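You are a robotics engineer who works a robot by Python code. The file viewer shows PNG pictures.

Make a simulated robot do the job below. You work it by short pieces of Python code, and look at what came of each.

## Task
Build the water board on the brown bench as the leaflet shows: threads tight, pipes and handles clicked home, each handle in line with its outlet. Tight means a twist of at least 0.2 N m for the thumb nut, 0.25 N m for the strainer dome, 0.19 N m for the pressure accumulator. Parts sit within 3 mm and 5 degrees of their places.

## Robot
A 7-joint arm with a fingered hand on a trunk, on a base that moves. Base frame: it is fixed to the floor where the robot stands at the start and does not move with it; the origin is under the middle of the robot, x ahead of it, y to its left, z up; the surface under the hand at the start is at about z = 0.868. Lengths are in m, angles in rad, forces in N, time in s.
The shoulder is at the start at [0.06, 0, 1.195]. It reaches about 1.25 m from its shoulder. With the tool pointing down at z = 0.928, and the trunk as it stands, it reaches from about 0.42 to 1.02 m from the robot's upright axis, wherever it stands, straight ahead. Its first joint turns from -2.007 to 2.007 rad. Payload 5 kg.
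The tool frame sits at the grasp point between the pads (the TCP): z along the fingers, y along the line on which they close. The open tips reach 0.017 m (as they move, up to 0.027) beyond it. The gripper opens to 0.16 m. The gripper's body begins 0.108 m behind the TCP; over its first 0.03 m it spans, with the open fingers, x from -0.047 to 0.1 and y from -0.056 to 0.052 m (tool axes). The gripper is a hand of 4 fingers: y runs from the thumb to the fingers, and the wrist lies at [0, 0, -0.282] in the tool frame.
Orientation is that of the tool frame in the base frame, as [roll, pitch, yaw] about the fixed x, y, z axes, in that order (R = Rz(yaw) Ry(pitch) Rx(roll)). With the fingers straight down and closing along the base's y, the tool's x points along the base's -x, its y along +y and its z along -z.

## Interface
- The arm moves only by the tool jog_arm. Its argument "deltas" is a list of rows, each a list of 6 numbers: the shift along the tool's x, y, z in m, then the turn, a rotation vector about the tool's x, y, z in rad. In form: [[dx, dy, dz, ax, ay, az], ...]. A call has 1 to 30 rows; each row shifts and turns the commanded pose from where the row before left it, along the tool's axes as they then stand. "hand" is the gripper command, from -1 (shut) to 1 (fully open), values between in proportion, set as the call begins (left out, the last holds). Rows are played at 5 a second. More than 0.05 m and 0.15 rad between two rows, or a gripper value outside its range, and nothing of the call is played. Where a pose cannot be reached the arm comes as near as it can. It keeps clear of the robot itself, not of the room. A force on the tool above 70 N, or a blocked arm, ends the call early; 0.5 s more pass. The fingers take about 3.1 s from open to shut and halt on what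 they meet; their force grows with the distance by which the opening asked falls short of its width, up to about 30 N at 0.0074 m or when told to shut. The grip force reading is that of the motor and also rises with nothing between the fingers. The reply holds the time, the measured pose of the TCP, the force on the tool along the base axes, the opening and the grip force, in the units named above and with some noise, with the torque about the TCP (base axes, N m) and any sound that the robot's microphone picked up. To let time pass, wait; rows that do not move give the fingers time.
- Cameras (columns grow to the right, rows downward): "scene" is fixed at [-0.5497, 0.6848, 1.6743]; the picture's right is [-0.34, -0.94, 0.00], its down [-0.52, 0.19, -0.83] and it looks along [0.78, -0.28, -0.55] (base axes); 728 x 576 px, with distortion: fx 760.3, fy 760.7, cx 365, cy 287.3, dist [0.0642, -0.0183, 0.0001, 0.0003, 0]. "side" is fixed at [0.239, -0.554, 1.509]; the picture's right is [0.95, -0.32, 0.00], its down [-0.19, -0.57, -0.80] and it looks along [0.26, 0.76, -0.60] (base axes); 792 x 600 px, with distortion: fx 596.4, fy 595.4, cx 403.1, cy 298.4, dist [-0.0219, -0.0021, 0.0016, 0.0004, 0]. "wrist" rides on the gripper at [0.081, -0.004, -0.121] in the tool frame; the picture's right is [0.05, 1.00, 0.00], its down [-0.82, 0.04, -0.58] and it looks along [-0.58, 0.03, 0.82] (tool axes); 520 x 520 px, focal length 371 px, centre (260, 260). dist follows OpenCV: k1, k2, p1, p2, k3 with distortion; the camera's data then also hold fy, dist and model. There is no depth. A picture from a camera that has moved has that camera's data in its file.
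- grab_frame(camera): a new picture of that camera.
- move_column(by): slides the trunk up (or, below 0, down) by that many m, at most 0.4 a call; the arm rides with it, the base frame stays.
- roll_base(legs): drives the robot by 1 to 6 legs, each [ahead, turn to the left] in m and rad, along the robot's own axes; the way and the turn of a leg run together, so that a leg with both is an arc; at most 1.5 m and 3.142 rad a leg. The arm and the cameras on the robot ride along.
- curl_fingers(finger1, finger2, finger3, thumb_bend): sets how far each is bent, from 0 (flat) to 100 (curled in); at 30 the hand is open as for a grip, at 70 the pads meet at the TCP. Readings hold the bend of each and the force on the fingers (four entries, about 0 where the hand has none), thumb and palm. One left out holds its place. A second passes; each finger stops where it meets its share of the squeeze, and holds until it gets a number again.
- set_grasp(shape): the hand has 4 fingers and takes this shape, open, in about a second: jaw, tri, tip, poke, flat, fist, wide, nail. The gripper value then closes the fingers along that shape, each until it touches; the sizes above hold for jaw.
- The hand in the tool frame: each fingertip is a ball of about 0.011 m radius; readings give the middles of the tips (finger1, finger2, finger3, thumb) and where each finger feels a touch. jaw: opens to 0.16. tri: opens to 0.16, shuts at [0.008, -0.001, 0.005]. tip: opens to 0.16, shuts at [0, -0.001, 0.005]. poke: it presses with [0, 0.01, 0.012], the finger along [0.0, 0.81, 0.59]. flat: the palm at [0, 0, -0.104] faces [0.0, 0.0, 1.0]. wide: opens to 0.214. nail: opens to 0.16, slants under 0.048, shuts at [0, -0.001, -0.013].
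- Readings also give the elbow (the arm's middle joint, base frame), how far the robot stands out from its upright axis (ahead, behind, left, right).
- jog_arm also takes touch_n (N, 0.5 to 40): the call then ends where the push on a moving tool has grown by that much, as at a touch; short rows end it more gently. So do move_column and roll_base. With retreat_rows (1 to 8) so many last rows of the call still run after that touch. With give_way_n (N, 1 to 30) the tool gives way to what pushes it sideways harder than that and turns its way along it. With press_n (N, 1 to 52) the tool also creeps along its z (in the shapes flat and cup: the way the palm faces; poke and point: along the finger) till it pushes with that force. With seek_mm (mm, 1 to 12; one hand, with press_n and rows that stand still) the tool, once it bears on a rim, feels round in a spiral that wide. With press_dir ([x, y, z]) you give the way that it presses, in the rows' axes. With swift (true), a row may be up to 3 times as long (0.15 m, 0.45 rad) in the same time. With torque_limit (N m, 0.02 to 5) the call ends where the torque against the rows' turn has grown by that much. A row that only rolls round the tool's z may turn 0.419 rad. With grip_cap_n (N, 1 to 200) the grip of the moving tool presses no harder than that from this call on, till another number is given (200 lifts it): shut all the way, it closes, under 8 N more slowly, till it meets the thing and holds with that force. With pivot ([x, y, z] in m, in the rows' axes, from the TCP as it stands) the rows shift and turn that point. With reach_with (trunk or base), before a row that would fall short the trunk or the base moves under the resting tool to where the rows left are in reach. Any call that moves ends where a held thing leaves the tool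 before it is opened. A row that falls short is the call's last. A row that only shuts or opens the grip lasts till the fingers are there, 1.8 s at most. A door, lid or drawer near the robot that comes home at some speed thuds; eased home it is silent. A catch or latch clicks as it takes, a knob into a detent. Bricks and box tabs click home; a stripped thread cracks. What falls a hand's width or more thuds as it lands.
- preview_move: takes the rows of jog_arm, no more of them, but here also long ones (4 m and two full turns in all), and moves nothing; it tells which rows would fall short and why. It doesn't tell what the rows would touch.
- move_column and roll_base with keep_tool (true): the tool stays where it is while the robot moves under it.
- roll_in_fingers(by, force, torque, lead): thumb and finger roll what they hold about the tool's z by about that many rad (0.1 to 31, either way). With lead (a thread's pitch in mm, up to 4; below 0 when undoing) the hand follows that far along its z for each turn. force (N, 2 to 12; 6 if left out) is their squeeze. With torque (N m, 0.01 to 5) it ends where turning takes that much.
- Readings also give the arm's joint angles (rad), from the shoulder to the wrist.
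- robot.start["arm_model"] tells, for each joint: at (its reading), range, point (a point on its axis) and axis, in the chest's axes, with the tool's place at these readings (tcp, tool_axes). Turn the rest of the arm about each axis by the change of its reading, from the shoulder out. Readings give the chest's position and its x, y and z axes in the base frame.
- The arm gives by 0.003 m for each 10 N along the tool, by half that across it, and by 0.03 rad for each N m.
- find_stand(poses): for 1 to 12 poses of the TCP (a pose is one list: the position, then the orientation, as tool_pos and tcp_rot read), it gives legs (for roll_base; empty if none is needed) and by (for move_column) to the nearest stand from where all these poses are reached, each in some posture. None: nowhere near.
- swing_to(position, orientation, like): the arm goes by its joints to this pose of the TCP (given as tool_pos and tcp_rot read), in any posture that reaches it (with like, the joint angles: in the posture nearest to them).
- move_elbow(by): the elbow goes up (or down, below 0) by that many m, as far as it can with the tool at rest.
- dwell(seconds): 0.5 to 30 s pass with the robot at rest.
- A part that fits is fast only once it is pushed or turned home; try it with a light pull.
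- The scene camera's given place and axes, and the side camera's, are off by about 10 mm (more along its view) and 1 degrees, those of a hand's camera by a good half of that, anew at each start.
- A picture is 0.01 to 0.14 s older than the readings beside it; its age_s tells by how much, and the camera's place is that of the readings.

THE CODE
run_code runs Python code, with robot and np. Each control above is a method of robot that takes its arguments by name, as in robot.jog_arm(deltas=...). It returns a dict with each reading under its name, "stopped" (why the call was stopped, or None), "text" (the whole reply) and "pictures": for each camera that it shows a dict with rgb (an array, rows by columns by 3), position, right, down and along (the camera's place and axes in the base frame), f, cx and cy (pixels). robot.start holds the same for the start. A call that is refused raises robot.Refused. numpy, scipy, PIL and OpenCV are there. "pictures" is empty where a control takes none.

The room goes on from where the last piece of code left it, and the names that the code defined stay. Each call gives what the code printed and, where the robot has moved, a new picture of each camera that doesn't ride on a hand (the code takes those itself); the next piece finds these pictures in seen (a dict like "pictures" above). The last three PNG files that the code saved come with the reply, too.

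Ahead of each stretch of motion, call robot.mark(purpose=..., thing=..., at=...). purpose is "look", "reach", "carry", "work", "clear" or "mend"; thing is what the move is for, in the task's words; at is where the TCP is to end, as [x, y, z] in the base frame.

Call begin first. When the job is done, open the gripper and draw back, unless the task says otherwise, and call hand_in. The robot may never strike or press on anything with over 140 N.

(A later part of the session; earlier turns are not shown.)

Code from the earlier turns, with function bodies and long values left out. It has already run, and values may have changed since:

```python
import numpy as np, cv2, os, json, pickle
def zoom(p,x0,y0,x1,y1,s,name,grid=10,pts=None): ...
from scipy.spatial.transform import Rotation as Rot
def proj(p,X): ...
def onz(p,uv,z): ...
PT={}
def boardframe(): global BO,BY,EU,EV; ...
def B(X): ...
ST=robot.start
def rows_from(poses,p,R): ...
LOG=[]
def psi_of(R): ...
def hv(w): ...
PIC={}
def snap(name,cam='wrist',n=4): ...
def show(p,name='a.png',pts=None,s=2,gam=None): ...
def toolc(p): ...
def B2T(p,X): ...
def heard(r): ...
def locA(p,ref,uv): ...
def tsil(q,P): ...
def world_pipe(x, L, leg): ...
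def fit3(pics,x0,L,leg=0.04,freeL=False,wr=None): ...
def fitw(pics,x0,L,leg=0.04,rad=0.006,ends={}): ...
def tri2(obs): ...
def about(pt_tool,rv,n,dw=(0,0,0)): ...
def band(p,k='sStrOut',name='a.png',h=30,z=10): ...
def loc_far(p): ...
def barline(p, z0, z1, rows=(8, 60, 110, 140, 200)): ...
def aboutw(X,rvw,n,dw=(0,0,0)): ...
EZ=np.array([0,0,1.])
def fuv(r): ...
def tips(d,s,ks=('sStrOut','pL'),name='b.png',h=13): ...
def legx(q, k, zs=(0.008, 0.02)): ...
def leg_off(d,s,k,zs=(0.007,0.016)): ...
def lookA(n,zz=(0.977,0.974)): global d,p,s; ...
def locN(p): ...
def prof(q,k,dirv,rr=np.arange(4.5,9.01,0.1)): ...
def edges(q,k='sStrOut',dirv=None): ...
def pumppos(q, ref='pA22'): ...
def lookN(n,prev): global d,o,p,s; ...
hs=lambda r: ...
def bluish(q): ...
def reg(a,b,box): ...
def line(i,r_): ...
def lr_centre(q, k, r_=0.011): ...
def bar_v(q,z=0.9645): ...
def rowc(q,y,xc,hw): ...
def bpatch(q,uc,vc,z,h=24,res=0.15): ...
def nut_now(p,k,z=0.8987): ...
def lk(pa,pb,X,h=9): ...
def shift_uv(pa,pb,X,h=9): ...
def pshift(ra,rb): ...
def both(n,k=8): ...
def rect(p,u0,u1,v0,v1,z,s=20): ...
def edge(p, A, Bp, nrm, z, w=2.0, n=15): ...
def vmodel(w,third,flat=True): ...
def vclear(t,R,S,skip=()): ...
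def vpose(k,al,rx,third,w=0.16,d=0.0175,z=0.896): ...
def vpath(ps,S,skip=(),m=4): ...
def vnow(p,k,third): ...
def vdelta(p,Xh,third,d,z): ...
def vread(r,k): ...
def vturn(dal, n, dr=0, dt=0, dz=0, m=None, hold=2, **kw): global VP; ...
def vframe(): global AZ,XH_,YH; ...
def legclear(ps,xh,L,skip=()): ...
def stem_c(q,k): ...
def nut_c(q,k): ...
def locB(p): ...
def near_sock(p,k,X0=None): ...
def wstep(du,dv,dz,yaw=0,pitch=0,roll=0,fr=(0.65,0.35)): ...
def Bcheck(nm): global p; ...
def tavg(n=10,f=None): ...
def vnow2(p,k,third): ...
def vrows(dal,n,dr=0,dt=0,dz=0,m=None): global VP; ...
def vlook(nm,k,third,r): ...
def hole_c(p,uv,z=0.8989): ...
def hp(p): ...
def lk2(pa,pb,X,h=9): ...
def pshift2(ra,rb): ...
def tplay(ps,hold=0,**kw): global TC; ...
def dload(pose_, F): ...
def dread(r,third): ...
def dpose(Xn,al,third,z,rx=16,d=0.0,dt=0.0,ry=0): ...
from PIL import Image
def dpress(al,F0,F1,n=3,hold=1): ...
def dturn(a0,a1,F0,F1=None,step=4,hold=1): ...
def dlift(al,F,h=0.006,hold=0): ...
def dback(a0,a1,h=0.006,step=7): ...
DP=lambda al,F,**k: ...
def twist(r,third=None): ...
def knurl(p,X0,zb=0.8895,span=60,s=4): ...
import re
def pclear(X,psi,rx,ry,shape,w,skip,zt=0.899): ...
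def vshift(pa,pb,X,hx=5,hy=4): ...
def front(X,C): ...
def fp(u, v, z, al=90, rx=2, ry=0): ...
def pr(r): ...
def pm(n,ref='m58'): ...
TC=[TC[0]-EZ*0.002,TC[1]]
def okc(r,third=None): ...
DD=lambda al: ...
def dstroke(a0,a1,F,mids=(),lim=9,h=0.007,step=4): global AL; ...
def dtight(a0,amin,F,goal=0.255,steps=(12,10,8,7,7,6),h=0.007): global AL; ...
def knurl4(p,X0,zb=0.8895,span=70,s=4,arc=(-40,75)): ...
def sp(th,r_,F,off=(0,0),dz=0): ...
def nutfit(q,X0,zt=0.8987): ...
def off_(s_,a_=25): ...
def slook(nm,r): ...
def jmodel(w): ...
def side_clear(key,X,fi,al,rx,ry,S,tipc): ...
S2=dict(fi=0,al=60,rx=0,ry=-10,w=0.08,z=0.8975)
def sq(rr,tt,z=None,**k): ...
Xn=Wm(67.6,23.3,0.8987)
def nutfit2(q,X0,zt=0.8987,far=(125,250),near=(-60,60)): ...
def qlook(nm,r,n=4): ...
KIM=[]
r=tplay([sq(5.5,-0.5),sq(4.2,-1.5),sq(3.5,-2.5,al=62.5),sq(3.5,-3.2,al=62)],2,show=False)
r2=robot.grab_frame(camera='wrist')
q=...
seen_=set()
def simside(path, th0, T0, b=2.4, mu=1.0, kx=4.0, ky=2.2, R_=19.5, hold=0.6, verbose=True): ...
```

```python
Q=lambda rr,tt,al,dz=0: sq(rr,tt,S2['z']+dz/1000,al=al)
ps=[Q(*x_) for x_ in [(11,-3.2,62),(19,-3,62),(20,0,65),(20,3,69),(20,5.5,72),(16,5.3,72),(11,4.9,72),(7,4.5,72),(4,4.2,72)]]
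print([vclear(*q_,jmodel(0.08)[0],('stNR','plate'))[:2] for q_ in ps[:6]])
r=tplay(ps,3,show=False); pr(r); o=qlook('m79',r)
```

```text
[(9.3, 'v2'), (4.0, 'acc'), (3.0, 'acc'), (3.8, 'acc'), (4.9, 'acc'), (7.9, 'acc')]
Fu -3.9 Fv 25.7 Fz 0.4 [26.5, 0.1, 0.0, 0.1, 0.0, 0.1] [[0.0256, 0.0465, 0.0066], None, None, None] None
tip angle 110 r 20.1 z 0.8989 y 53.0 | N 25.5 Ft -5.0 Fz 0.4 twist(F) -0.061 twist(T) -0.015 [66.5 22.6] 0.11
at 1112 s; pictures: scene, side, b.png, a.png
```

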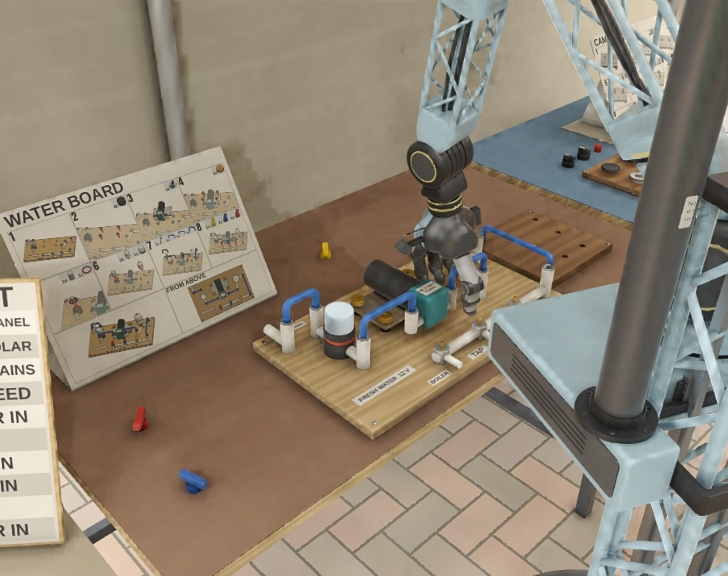

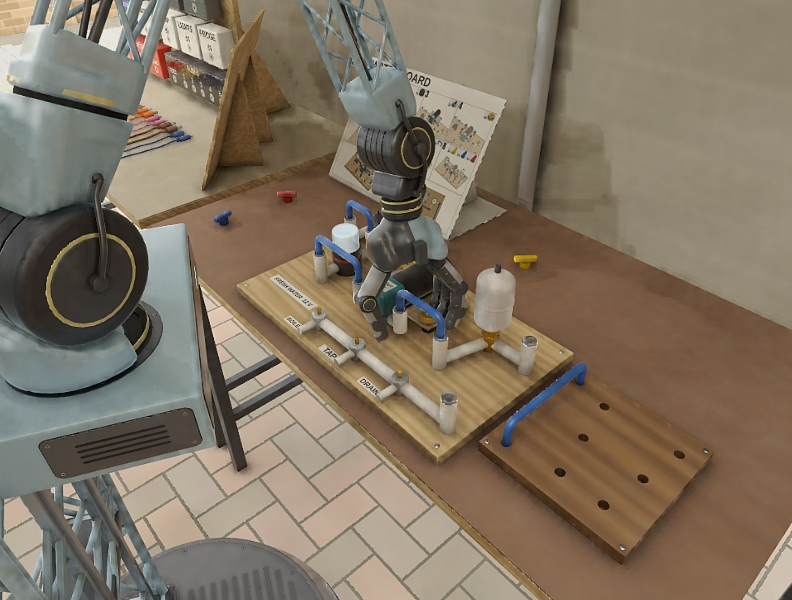

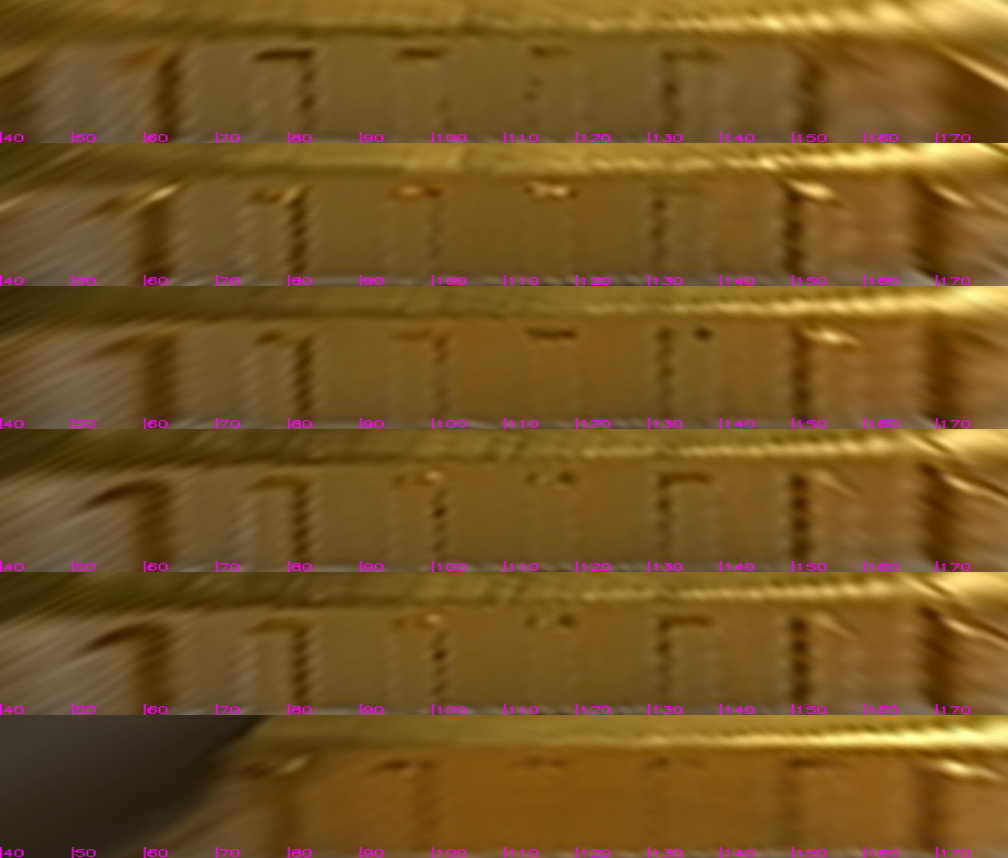

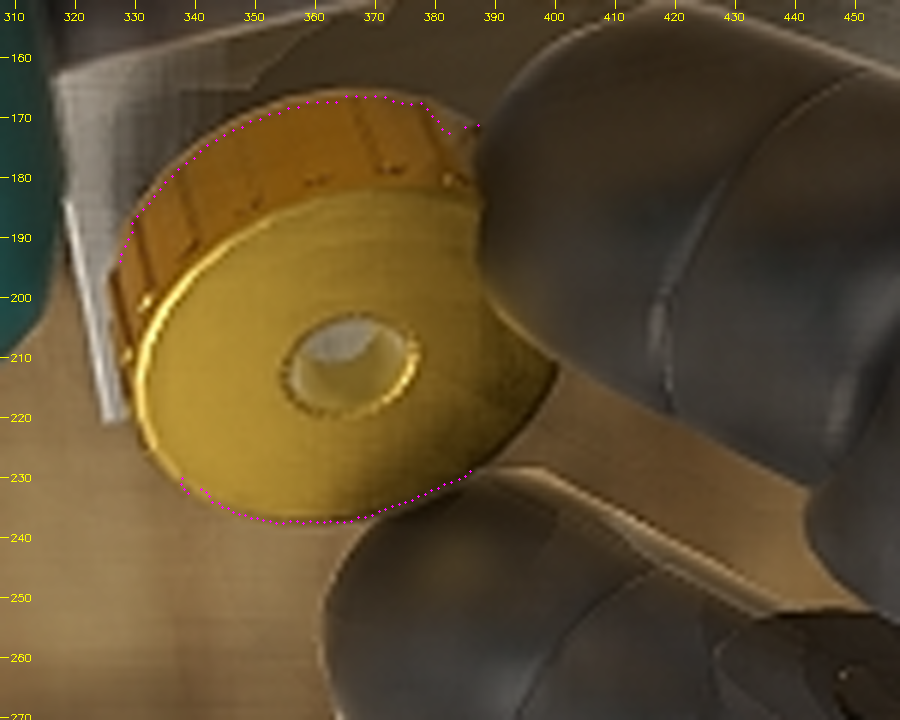

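```python
print(r['fingertips'],r['ft_torque'])
for nm,idx in (('m74',None),('m75',None),('m76',None),('m77',None),('m79',None)):
    q=PIC[nm]; X3=nutfit2(q,S2['X'],far=(110,205))[0]; X3=onz(q,proj(q,X3),0.8987); t_,R_=toolc(q); print(nm,'nut in tool',np.round(B2T(q,X3)*1000,1),'al %.1f'%(psi_of(R_)+156.7),'tip',np.round(np.array(q['tips'][0])*1000,1),'tcp-nut',np.round(B(t_)-B(X3),1), 'z',np.round(R_[:,2]@np.c_[EU,EV],3))
t_,R_=TC; print('cmd tcp-nut',np.round(B(t_)-B(Xn),1),np.round(R_[:,2]@np.c_[EU,EV],3)); tm,Rm=toolc(PIC['m79']); print('rot err (tool)',np.round(Rot.from_matrix(R_.T@Rm).as_rotvec(),3),'trans (tool)',np.round(R_.T@(tm-t_)*1000,1),'F tool',np.round(R_.T@np.array(r['mean force']),1),'T tool',np.round(R_.T@np.array(r['ft_torque']),2))
```

```text
[[0.0303, 0.053, 0.006], [-0.0001, 0.0505, 0.0063], [-0.0297, 0.0502, 0.0052], [-0.0004, -0.0538, 0.0046]] [0.14, -0.25, 0.04]
m74 nut in tool [30.8 30.4 19.1] al 57.9 tip [30.6 50.3  5.4] tcp-nut [  6.4 -39.7  25. ] z [ 0.16  -0.111]
m75 nut in tool [30.  33.3  5.2] al 62.6 tip [30.1 55.   5.2] tcp-nut [  9.9 -42.7  11. ] z [ 0.171 -0.092]
m76 nut in tool [29.9 36.6  5.2] al 62.0 tip [29.9 57.6  6.2] tcp-nut [  7.8 -45.7  10.6] z [ 0.172 -0.086]
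m77 nut in tool [33.  36.7  4.8] al 60.6 tip [30.1 55.8  6.1] tcp-nut [  9.4 -47.5  10.7] z [ 0.168 -0.087]
m79 nut in tool [18.1 37.1  8.3] al 72.1 tip [30.3 53.   6. ] tcp-nut [  4.1 -40.4  11.2] z [ 0.177 -0.048]
cmd tcp-nut [  8.4 -52.1   9.1] [ 0.181 -0.059]
rot err (tool) [-0.009  0.008 -0.001] trans (tool) [ 8.   8.8 -3.7] F tool [11.4 23.2 -2.6] T tool [-0.26  0.12  0.01]
at 1112 s; pictures: none, as the robot has not moved
```

```python
def topface(q,X3,s=16,rad=13):
    g=np.arange(-rad,rad,1/s); uu,vv=np.meshgrid(g,-g); X=X3+uu[...,None]/1000*EU+vv[...,None]/1000*EV
    uv=proj(q,X).astype(np.float32); im=cv2.remap(q['rgb'].astype(np.float32),uv[...,0],uv[...,1],cv2.INTER_CUBIC)
    l=np.log(im[...,:2].sum(-1)+5); h=cv2.GaussianBlur(l,(0,0),2)-cv2.GaussianBlur(l,(0,0),14); return np.clip(128+h*4000,0,255).astype(np.uint8)
snap('m79b','wrist',24)
I=[]
for nm in ('m74','m76','m78','m79b'):
    q=PIC[nm]; X3=nutfit2(q,S2['X'],far=(110,205))[0]; I.append(topface(q,X3))
Image.fromarray(np.vstack([np.hstack(I[:2]),np.hstack(I[2:])])).save('a.png')
```

```text
at 1113 s; pictures: a.png
```

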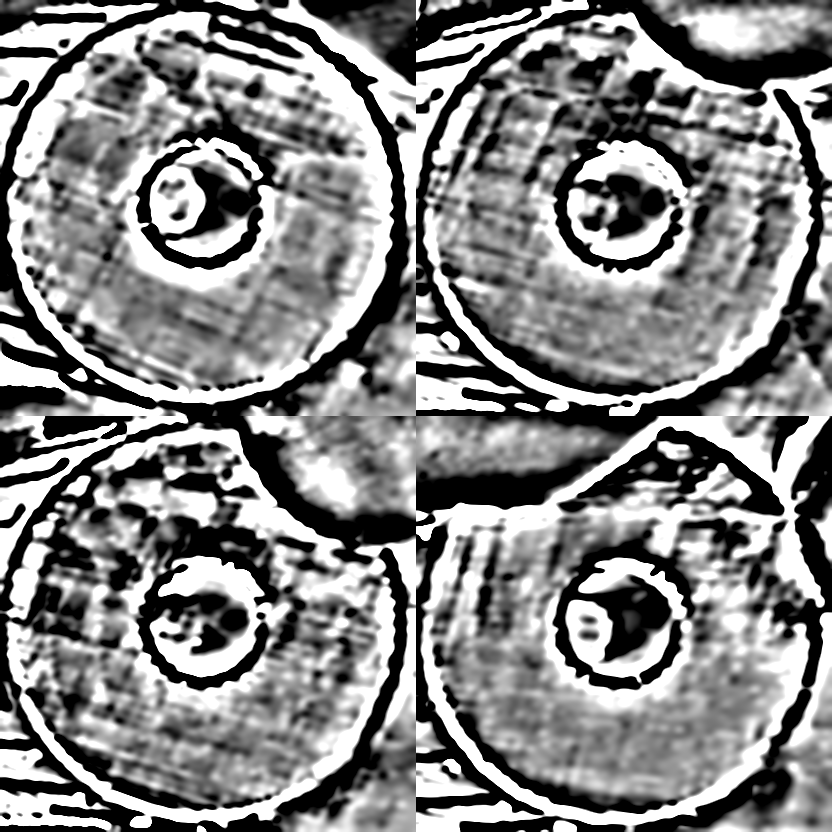

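```python
o=qlook('m80',r,n=2); q=PIC['m80']; print('nut in tool',np.round(B2T(q,S2['X'])*1000,1))
o=qlook('m80',r,n=2); q=PIC['m80']; print('nut in tool',np.round(B2T(q,S2['X'])*1000,1))
show(q,'c.png',pts=[])
```

```text
tip angle 112 r 20.7 z 0.8993 y 53.0 | N 25.3 Ft -6.2 Fz 0.4 twist(F) -0.076 twist(T) -0.039 [67.6 22.1] 0.18
nut in tool [17.  37.2  8.9]
tip angle 112 r 20.7 z 0.8993 y 53.0 | N 25.3 Ft -6.1 Fz 0.4 twist(F) -0.075 twist(T) -0.037 [67.5 22.1] 0.17
nut in tool [17.1 37.2  8.9]
at 1113 s; pictures: b.png, a.png, c.png
```

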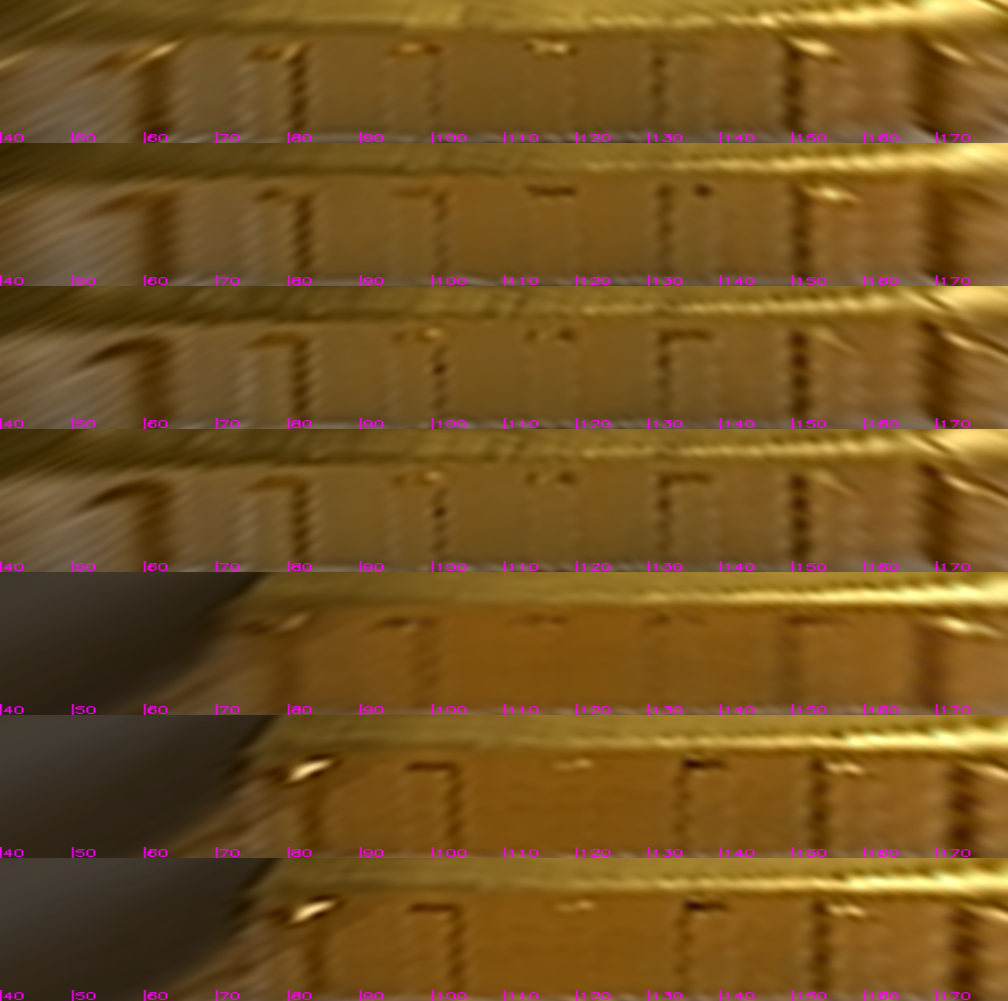

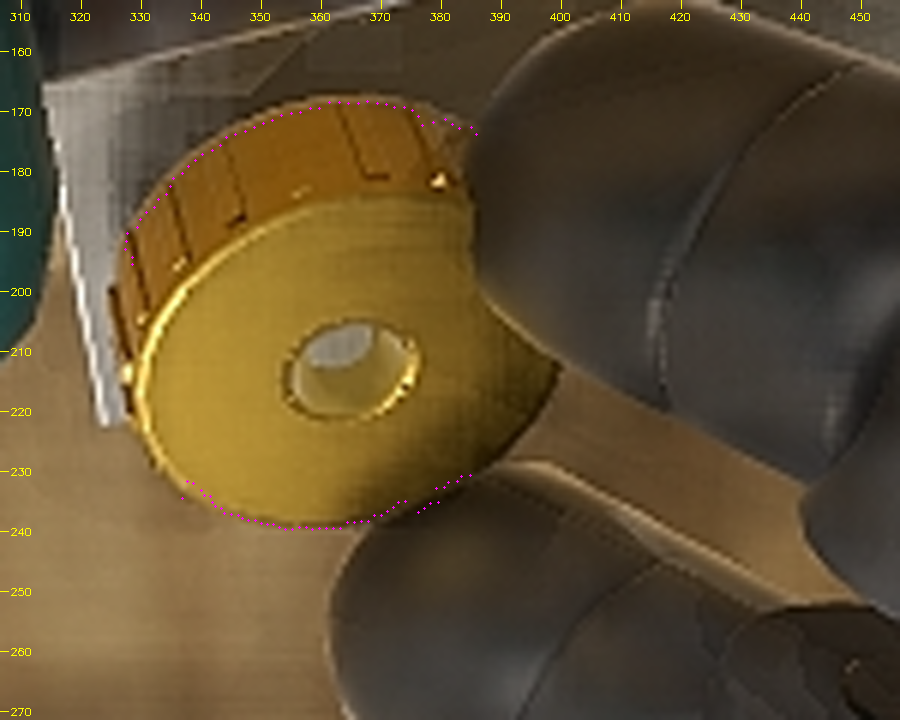

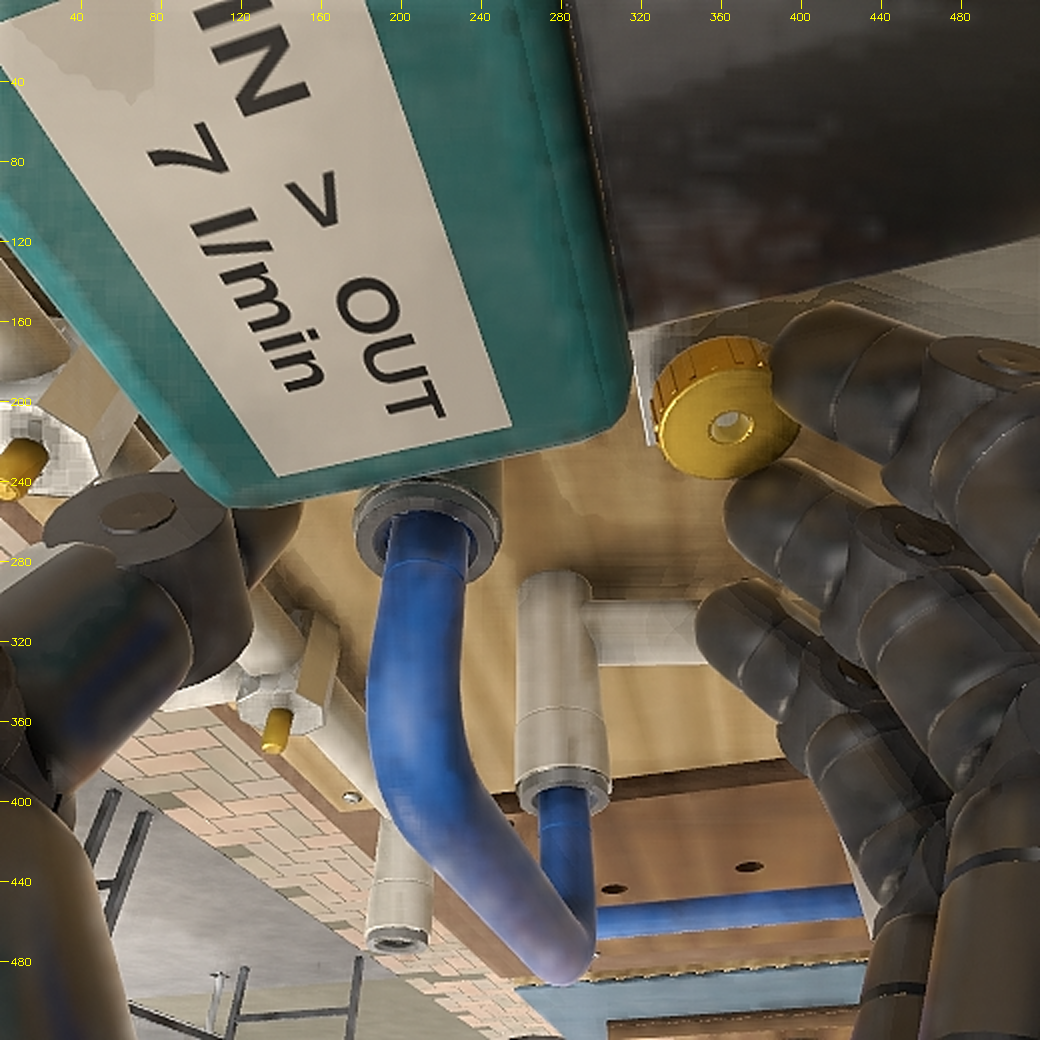

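```python
def simside(path,th0,T0,b=1.2,mu=1.0,k=1.55,R_=19.7,hold=0.4,verbose=True,damp=0.15):
    dt=0.002; P_=np.array([(ro*np.cos(np.radians(tc)),ro*np.sin(np.radians(tc)),al) for ro,tc,al in path]); n=len(P_)-1; tt_=np.arange(0,n*0.2+hold,dt)
    aim=np.array([np.interp(tt_-0.12,np.arange(n+1)*0.2,P_[:,i]) for i in range(3)]).T
    c=P_[0].copy(); th=np.radians(th0); nut=0; out=[]; r_=12.2; cd=k*damp; v=0
    for t_,a_ in zip(tt_,aim):
        dc=(a_-c)/0.15; c+=dc*dt
        nn=np.array([np.cos(th),np.sin(th)]); tg=np.array([-nn[1],nn[0]])
        F=k*(c[:2]-R_*nn)+cd*dc[:2]; N=max(0.01,-F@nn); F0=F@tg; wh=np.radians(dc[2]); Th=(T0+0.0042*np.degrees(-nut))/r_*1000
        # finger speed v=R th' ; contact force f (on the nut) = F0-cd*v
        f=b*(F0/cd-(R_-r_)*wh)/(1+b/cd); f=float(np.clip(f,-mu*N,mu*N)); wn=0
        if -f>Th:
            f=-Th; v=(F0-f)/cd; wn=min(0,(v-(R_-r_)*wh-f/b)/r_)
        else: v=(F0-f)/cd
        nut+=wn*dt; th+=v/R_*dt
        out.append((t_,np.degrees(th),c[2],N,-f,-np.degrees(nut)))
    o=np.array(out)
    if verbose: print('final th %.0f min th %.0f N %.1f Ft %.1f | peak Ft %.1f N then %.1f maxN %.1f nut %.1f deg -> %.3f'%(o[-1,1],o[:,1].min(),o[-1,3],o[-1,4],o[:,4].max(),o[o[:,4].argmax(),3],o[:,3].max(),o[-1,5],T0+0.0042*o[-1,5]))
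    return o
for b_v in (0.6,0.9,1.5): simside([(5,61,63),(3.6,50,63),(2.8,25,63),(3.1,0,62.5),(3.8,-5,62)],61,0.2,b=b_v,hold=0.8)
path=[(4.9,138,72),(12,35,70),(15,8,66),(15,-5,62),(19,40,62),(25,48,62)]
for T0 in (0.12,0.2):
  for b_v,mu_ in ((0.9,1),(1.5,1),(2.4,1),(1.5,0.7),(1.5,0.3)):
    print(T0,b_v,mu_,end=' '); simside(path,112,T0,b=b_v,mu=mu_,hold=0.1)
```

```text
final th 43 min th 43 N 26.6 Ft 3.1 | peak Ft 3.6 N then 27.5 maxN 27.9 nut -0.0 deg -> 0.200
final th 47 min th 47 N 26.9 Ft 3.7 | peak Ft 4.0 N then 27.6 maxN 28.0 nut -0.0 deg -> 0.200
final th 51 min th 51 N 27.3 Ft 4.2 | peak Ft 4.5 N then 27.8 maxN 28.1 nut -0.0 deg -> 0.200
0.12 0.9 1 final th 49 min th 49 N 0.0 Ft 0.0 | peak Ft 17.3 N then 24.5 maxN 27.3 nut 21.8 deg -> 0.211
0.12 1.5 1 final th 51 min th 51 N 0.0 Ft 0.0 | peak Ft 19.0 N then 24.8 maxN 28.2 nut 26.5 deg -> 0.231
0.12 2.4 1 final th 53 min th 53 N 0.0 Ft 0.0 | peak Ft 20.0 N then 24.5 maxN 29.5 nut 29.5 deg -> 0.244
0.12 1.5 0.7 final th 49 min th 49 N 0.0 Ft 0.0 | peak Ft 18.9 N then 27.2 maxN 28.2 nut 26.4 deg -> 0.231
0.12 1.5 0.3 final th 41 min th 30 N 0.0 Ft -0.0 | peak Ft 7.6 N then 25.4 maxN 25.4 nut -0.0 deg -> 0.120
0.2 0.9 1 final th 52 min th 52 N 0.0 Ft 0.0 | peak Ft 17.8 N then 27.5 maxN 30.2 nut 4.1 deg -> 0.217
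0.2 1.5 1 final th 54 min th 54 N 0.0 Ft 0.0 | peak Ft 19.3 N then 25.4 maxN 32.1 nut 8.5 deg -> 0.236
0.2 2.4 1 final th 56 min th 56 N 0.0 Ft 0.0 | peak Ft 20.4 N then 20.5 maxN 33.7 nut 11.5 deg -> 0.248
0.2 1.5 0.7 final th 52 min th 52 N 0.0 Ft 0.0 | peak Ft 19.3 N then 27.6 maxN 32.1 nut 8.4 deg -> 0.235
0.2 1.5 0.3 final th 41 min th 30 N 0.0 Ft -0.0 | peak Ft 7.6 N then 25.4 maxN 25.4 nut -0.0 deg -> 0.200
at 1113 s; pictures: none, as the robot has not moved
```

```python
def QP(ro,tc,al,dz=0): a_=np.radians(tc-al); return Q(ro*np.cos(a_)+2,ro*np.sin(a_)-0.3,al,dz)
path=[(4.9,138,72),(14,33,70),(18,8,66),(17,-3,62),(19,38,60),(23,50,60)]
for T0 in (0.12,0.2):
  for b_v,mu_ in ((1.0,1),(1.5,1),(2.4,1.5),(1.5,0.7)): print(T0,b_v,mu_,end=' '); simside(path,112,T0,b=b_v,mu=mu_,hold=0.1)
ps=[QP(*x_) for x_ in path[1:]]+[QP(23.5,54,60,6),QP(22,60,60,14)]
print(np.round(np.abs(np.array(rows_from(ps,*TC))).max(0),4))
r=tplay(ps,1,show=False); pr(r); print(r['fingertips']); KIM=KIM[:1]+KIM[-1:]; o=qlook('m81',r); pm('m81','m63')
```

```text
0.12 1.0 1 final th 48 min th 48 N 0.0 Ft -0.0 | peak Ft 20.0 N then 22.2 maxN 25.3 nut 29.5 deg -> 0.244
0.12 1.5 1 final th 49 min th 49 N 0.0 Ft -0.0 | peak Ft 21.5 N then 23.7 maxN 25.4 nut 33.9 deg -> 0.262
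0.12 2.4 1.5 final th 53 min th 53 N 0.0 Ft 0.0 | peak Ft 22.8 N then 24.8 maxN 25.5 nut 37.5 deg -> 0.278
0.12 1.5 0.7 final th 44 min th 42 N 0.0 Ft -0.0 | peak Ft 17.6 N then 25.1 maxN 25.4 nut 22.5 deg -> 0.215
0.2 1.0 1 final th 50 min th 50 N 0.0 Ft 0.0 | peak Ft 20.8 N then 25.7 maxN 27.8 nut 12.8 deg -> 0.254
0.2 1.5 1 final th 52 min th 52 N 0.0 Ft 0.0 | peak Ft 22.2 N then 27.8 maxN 28.7 nut 17.0 deg -> 0.271
0.2 2.4 1.5 final th 57 min th 57 N 0.0 Ft 0.0 | peak Ft 23.4 N then 29.3 maxN 29.7 nut 20.4 deg -> 0.286
0.2 1.5 0.7 final th 47 min th 47 N 0.0 Ft -0.0 | peak Ft 20.1 N then 28.7 maxN 28.7 nut 10.7 deg -> 0.245
[0.0114 0.0092 0.0083 0.0133 0.     0.0685]
Fu -9.3 Fv -34.5 Fz -6.5 [34.5, 0.0, 0.0, 0.0, 0.0, 0.0] [[0.0346, 0.0317, 0.0112], None, None, None] None
[[0.0301, 0.0259, 0.0026], [-0.0004, 0.0491, 0.0073], [-0.0297, 0.0502, 0.0052], [-0.0004, -0.0538, 0.0046]]
tip angle -110 r 18.9 z 0.9079 y 25.9 | N 35.6 Ft 3.3 Fz -6.5 twist(F) 0.040 twist(T) 0.074 [66.2 23.5] 0.2
[-0.24 -0.67  0.93] [-0.12 -0.57  0.98] [ 0.05 -0.41  0.98] [-0.12 -0.64  0.99] [-0.04 -0.09  0.98] [-0.1   0.01  0.97]
at 1115 s; pictures: scene, side, b.png, a.png
```

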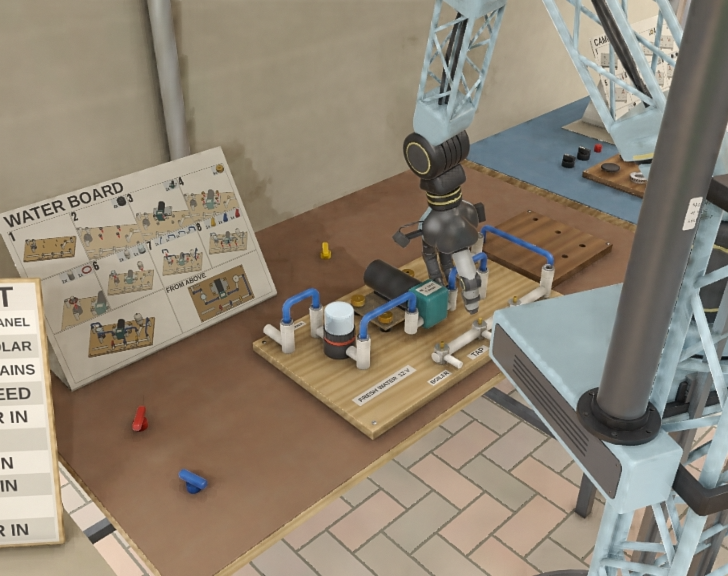

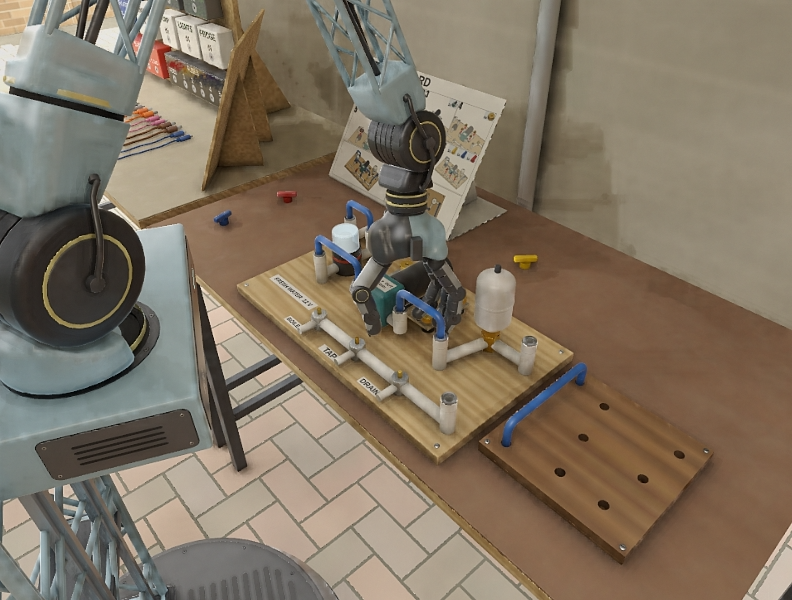

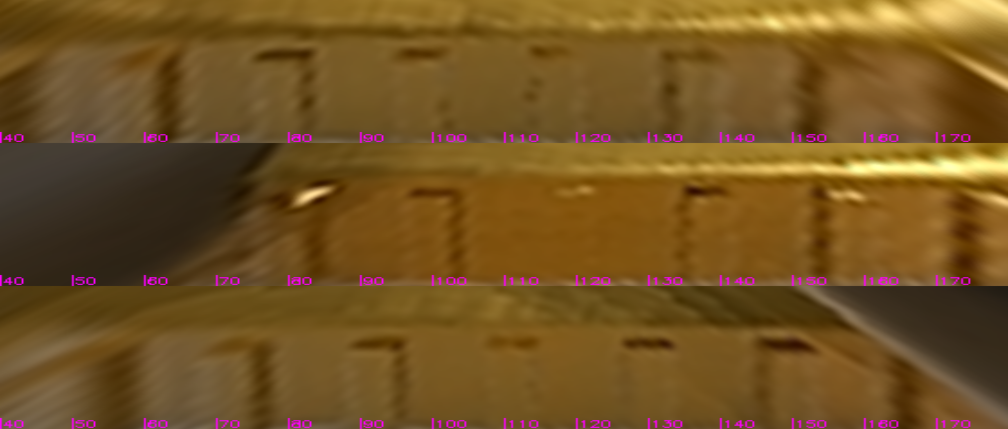

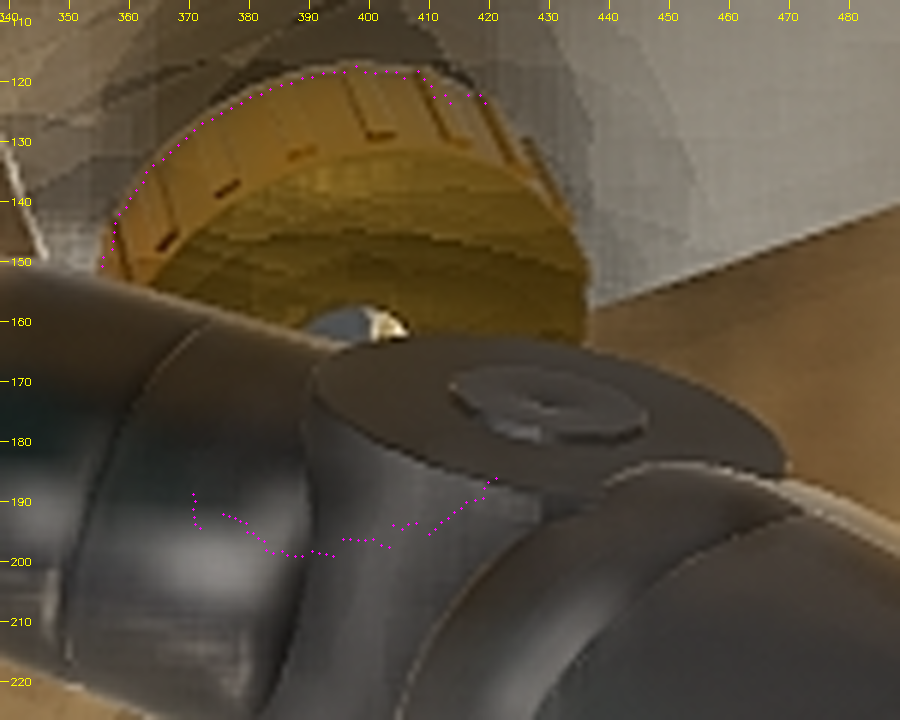

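```python
print(ST['text'])
q=PIC['m81']; t_,R_=toolc(q); S,_=jmodel(0.08); keep=~((S[:,0]>20)&(S[:,1]>0)&(S[:,2]>-105))
y_=R_[:,1]
for dy in (-10,-5,0,10,20,25): print(dy,vclear(t_+y_*dy/1000,R_,S[keep],('stNR','plate')),vclear(t_+y_*dy/1000+EZ*0.006,R_,S[keep],('stNR','plate')))
print('hand - commanded',np.round(R_.T@(t_-TC[0])*1000,1),np.round(Rot.from_matrix(TC[1].T@R_).as_rotvec(),3))
show(q,'a.png',pts=[]); snap('m81s','side',4); zoom(PIC['m81s'],340,240,500,380,6,'b.png')
```

```text
time: 1115.3
tool_pos: [0.4677, 0.1201, 0.9182]
tcp_rot: [-3.092, 0.211, 1.483]
wrist_force: [-35.4, -5.1, -6.5]
ft_torque: [-0.31, 0.9, 0.8]
gripper_width: 0.0738
grip_force: 0.0
shape: jaw
bend: [63.0, 50.0, 50.0, 50.0]
finger forces: [34.5, 0.0, 0.0, 0.0, 0.0, 0.0]
fingertips: [[0.0301, 0.0259, 0.0026], [-0.0004, 0.0491, 0.0073], [-0.0297, 0.0502, 0.0052], [-0.0004, -0.0538, 0.0046]]
touch: [[0.0346, 0.0317, 0.0112], -, -, -]
joint angles: [-0.724, 0.531, -0.377, 2.318, 0.051, 0.471, 0.428]
elbow: [0.2846, 0.1759, 1.6085]
joints allow a turn about the tool's z of: [3.665, -4.538]
trunk travel left (down, up): [-0.553, 0.437]
robot x, y, heading: [0.0011, 0.0024, -0.004]
stands out: [0.559, 0.31, 0.35, 0.35]
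chest position: [-0.0023, -0.0004, 1.1972]
chest axes: [[1.0, 0.0002, 0.0015], [-0.0002, 1.0, 0.0], [-0.0015, 0.0, 1.0]]
stops so far: 1, the hardest at 86 N
-10 (5.0, 'sAccIn', (-30, 51, 6)) (5.0, 'sAccIn', (-30, 51, 6))
-5 (6.3, 'sAccIn', (-30, 51, 6)) (6.3, 'sAccIn', (-30, 51, 6))
0 (8.4, 'sAccIn', (-30, 51, 6)) (8.4, 'sAccIn', (-30, 51, 6))
10 (5.1, 'acc', (-30, 69, -52)) (5.1, 'acc', (-30, 69, -52))
20 (-4.0, 'acc', (-30, 69, -52)) (-4.0, 'acc', (-30, 69, -52))
25 (-8.4, 'acc', (-30, 69, -52)) (-8.4, 'acc', (-30, 69, -52))
hand - commanded [ -1.2 -16.8   5. ] [ 0.045 -0.021 -0.032]
at 1115 s; pictures: a.png, b.png
```

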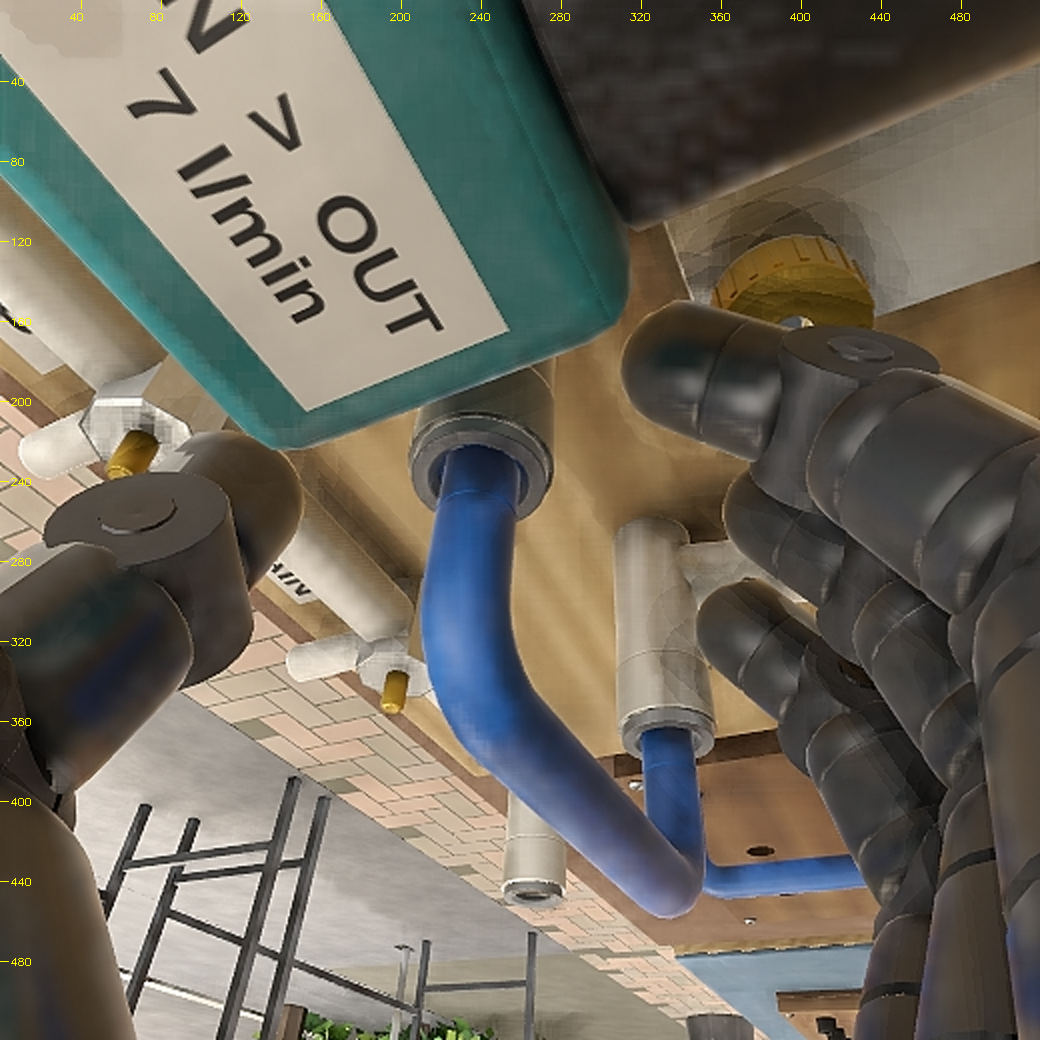

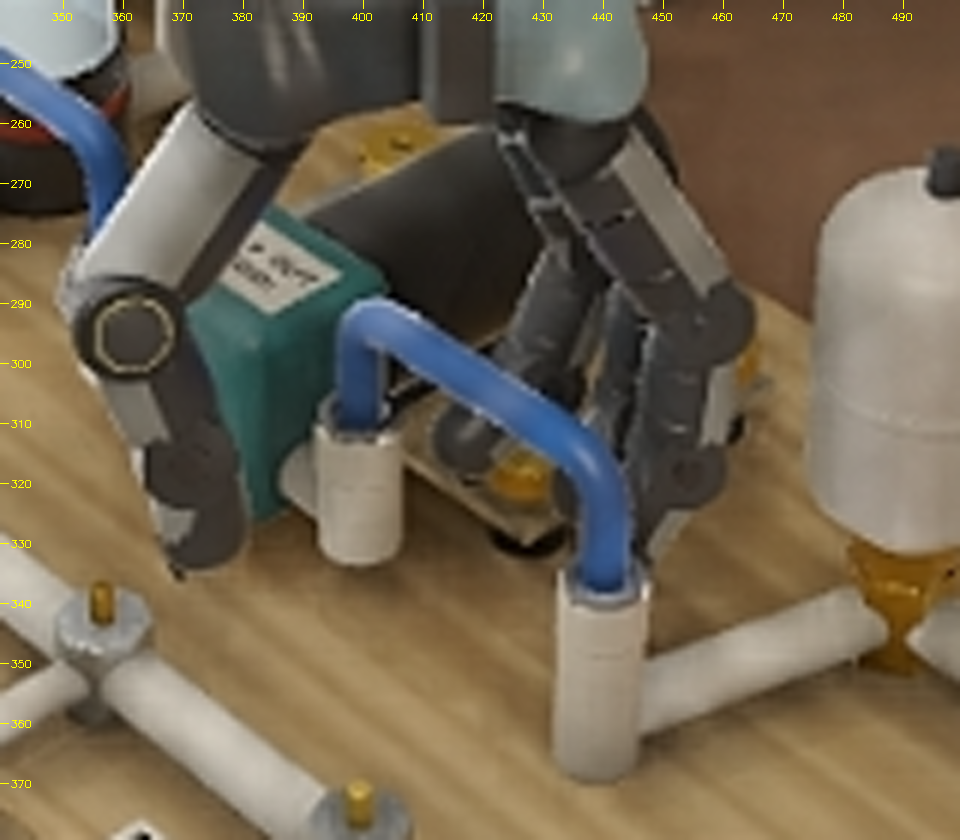

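```python
robot.mark(purpose='mend',thing='free the fingernail from the near-right nut',at=Q(12,0,60,23)[0].tolist())
r=tplay([Q(17,-0.3,60,17),Q(12,-0.3,60,21),Q(12,0,60,24)],3,show=False,hand=hv(0.08)); pr(r); print(r['fingertips'])
pm('m82','m63'); p=snap('m82','wrist',3); show(p,'c.png',pts=[]); S2['far']=(125,250); o=qlook('m82',r)
```

```text
Fu 0.3 Fv 0.1 Fz 0.2 [0.0, 0.0, 0.0, 0.0, 0.1, 0.0] None None
[[0.0293, 0.0506, 0.0065], [-0.0004, 0.0491, 0.0073], [-0.0297, 0.0502, 0.0052], [-0.0004, -0.0538, 0.0046]]
[-0.07 -0.66  0.9 ] [ 0.03 -0.45  0.98] [ 0.06 -0.37  0.97] [-0.07 -0.51  0.99] [ 0.02 -0.01  0.99] [-0.04  0.    0.99]
tip angle 58 r 10.9 z 0.9193 y 50.6 | N 0.2 Ft -0.2 Fz 0.2 twist(F) -0.002 twist(T) 0.013 [65.7 22.2] 0.33
at 1117 s; pictures: scene, side, c.png, b.png, a.png
```

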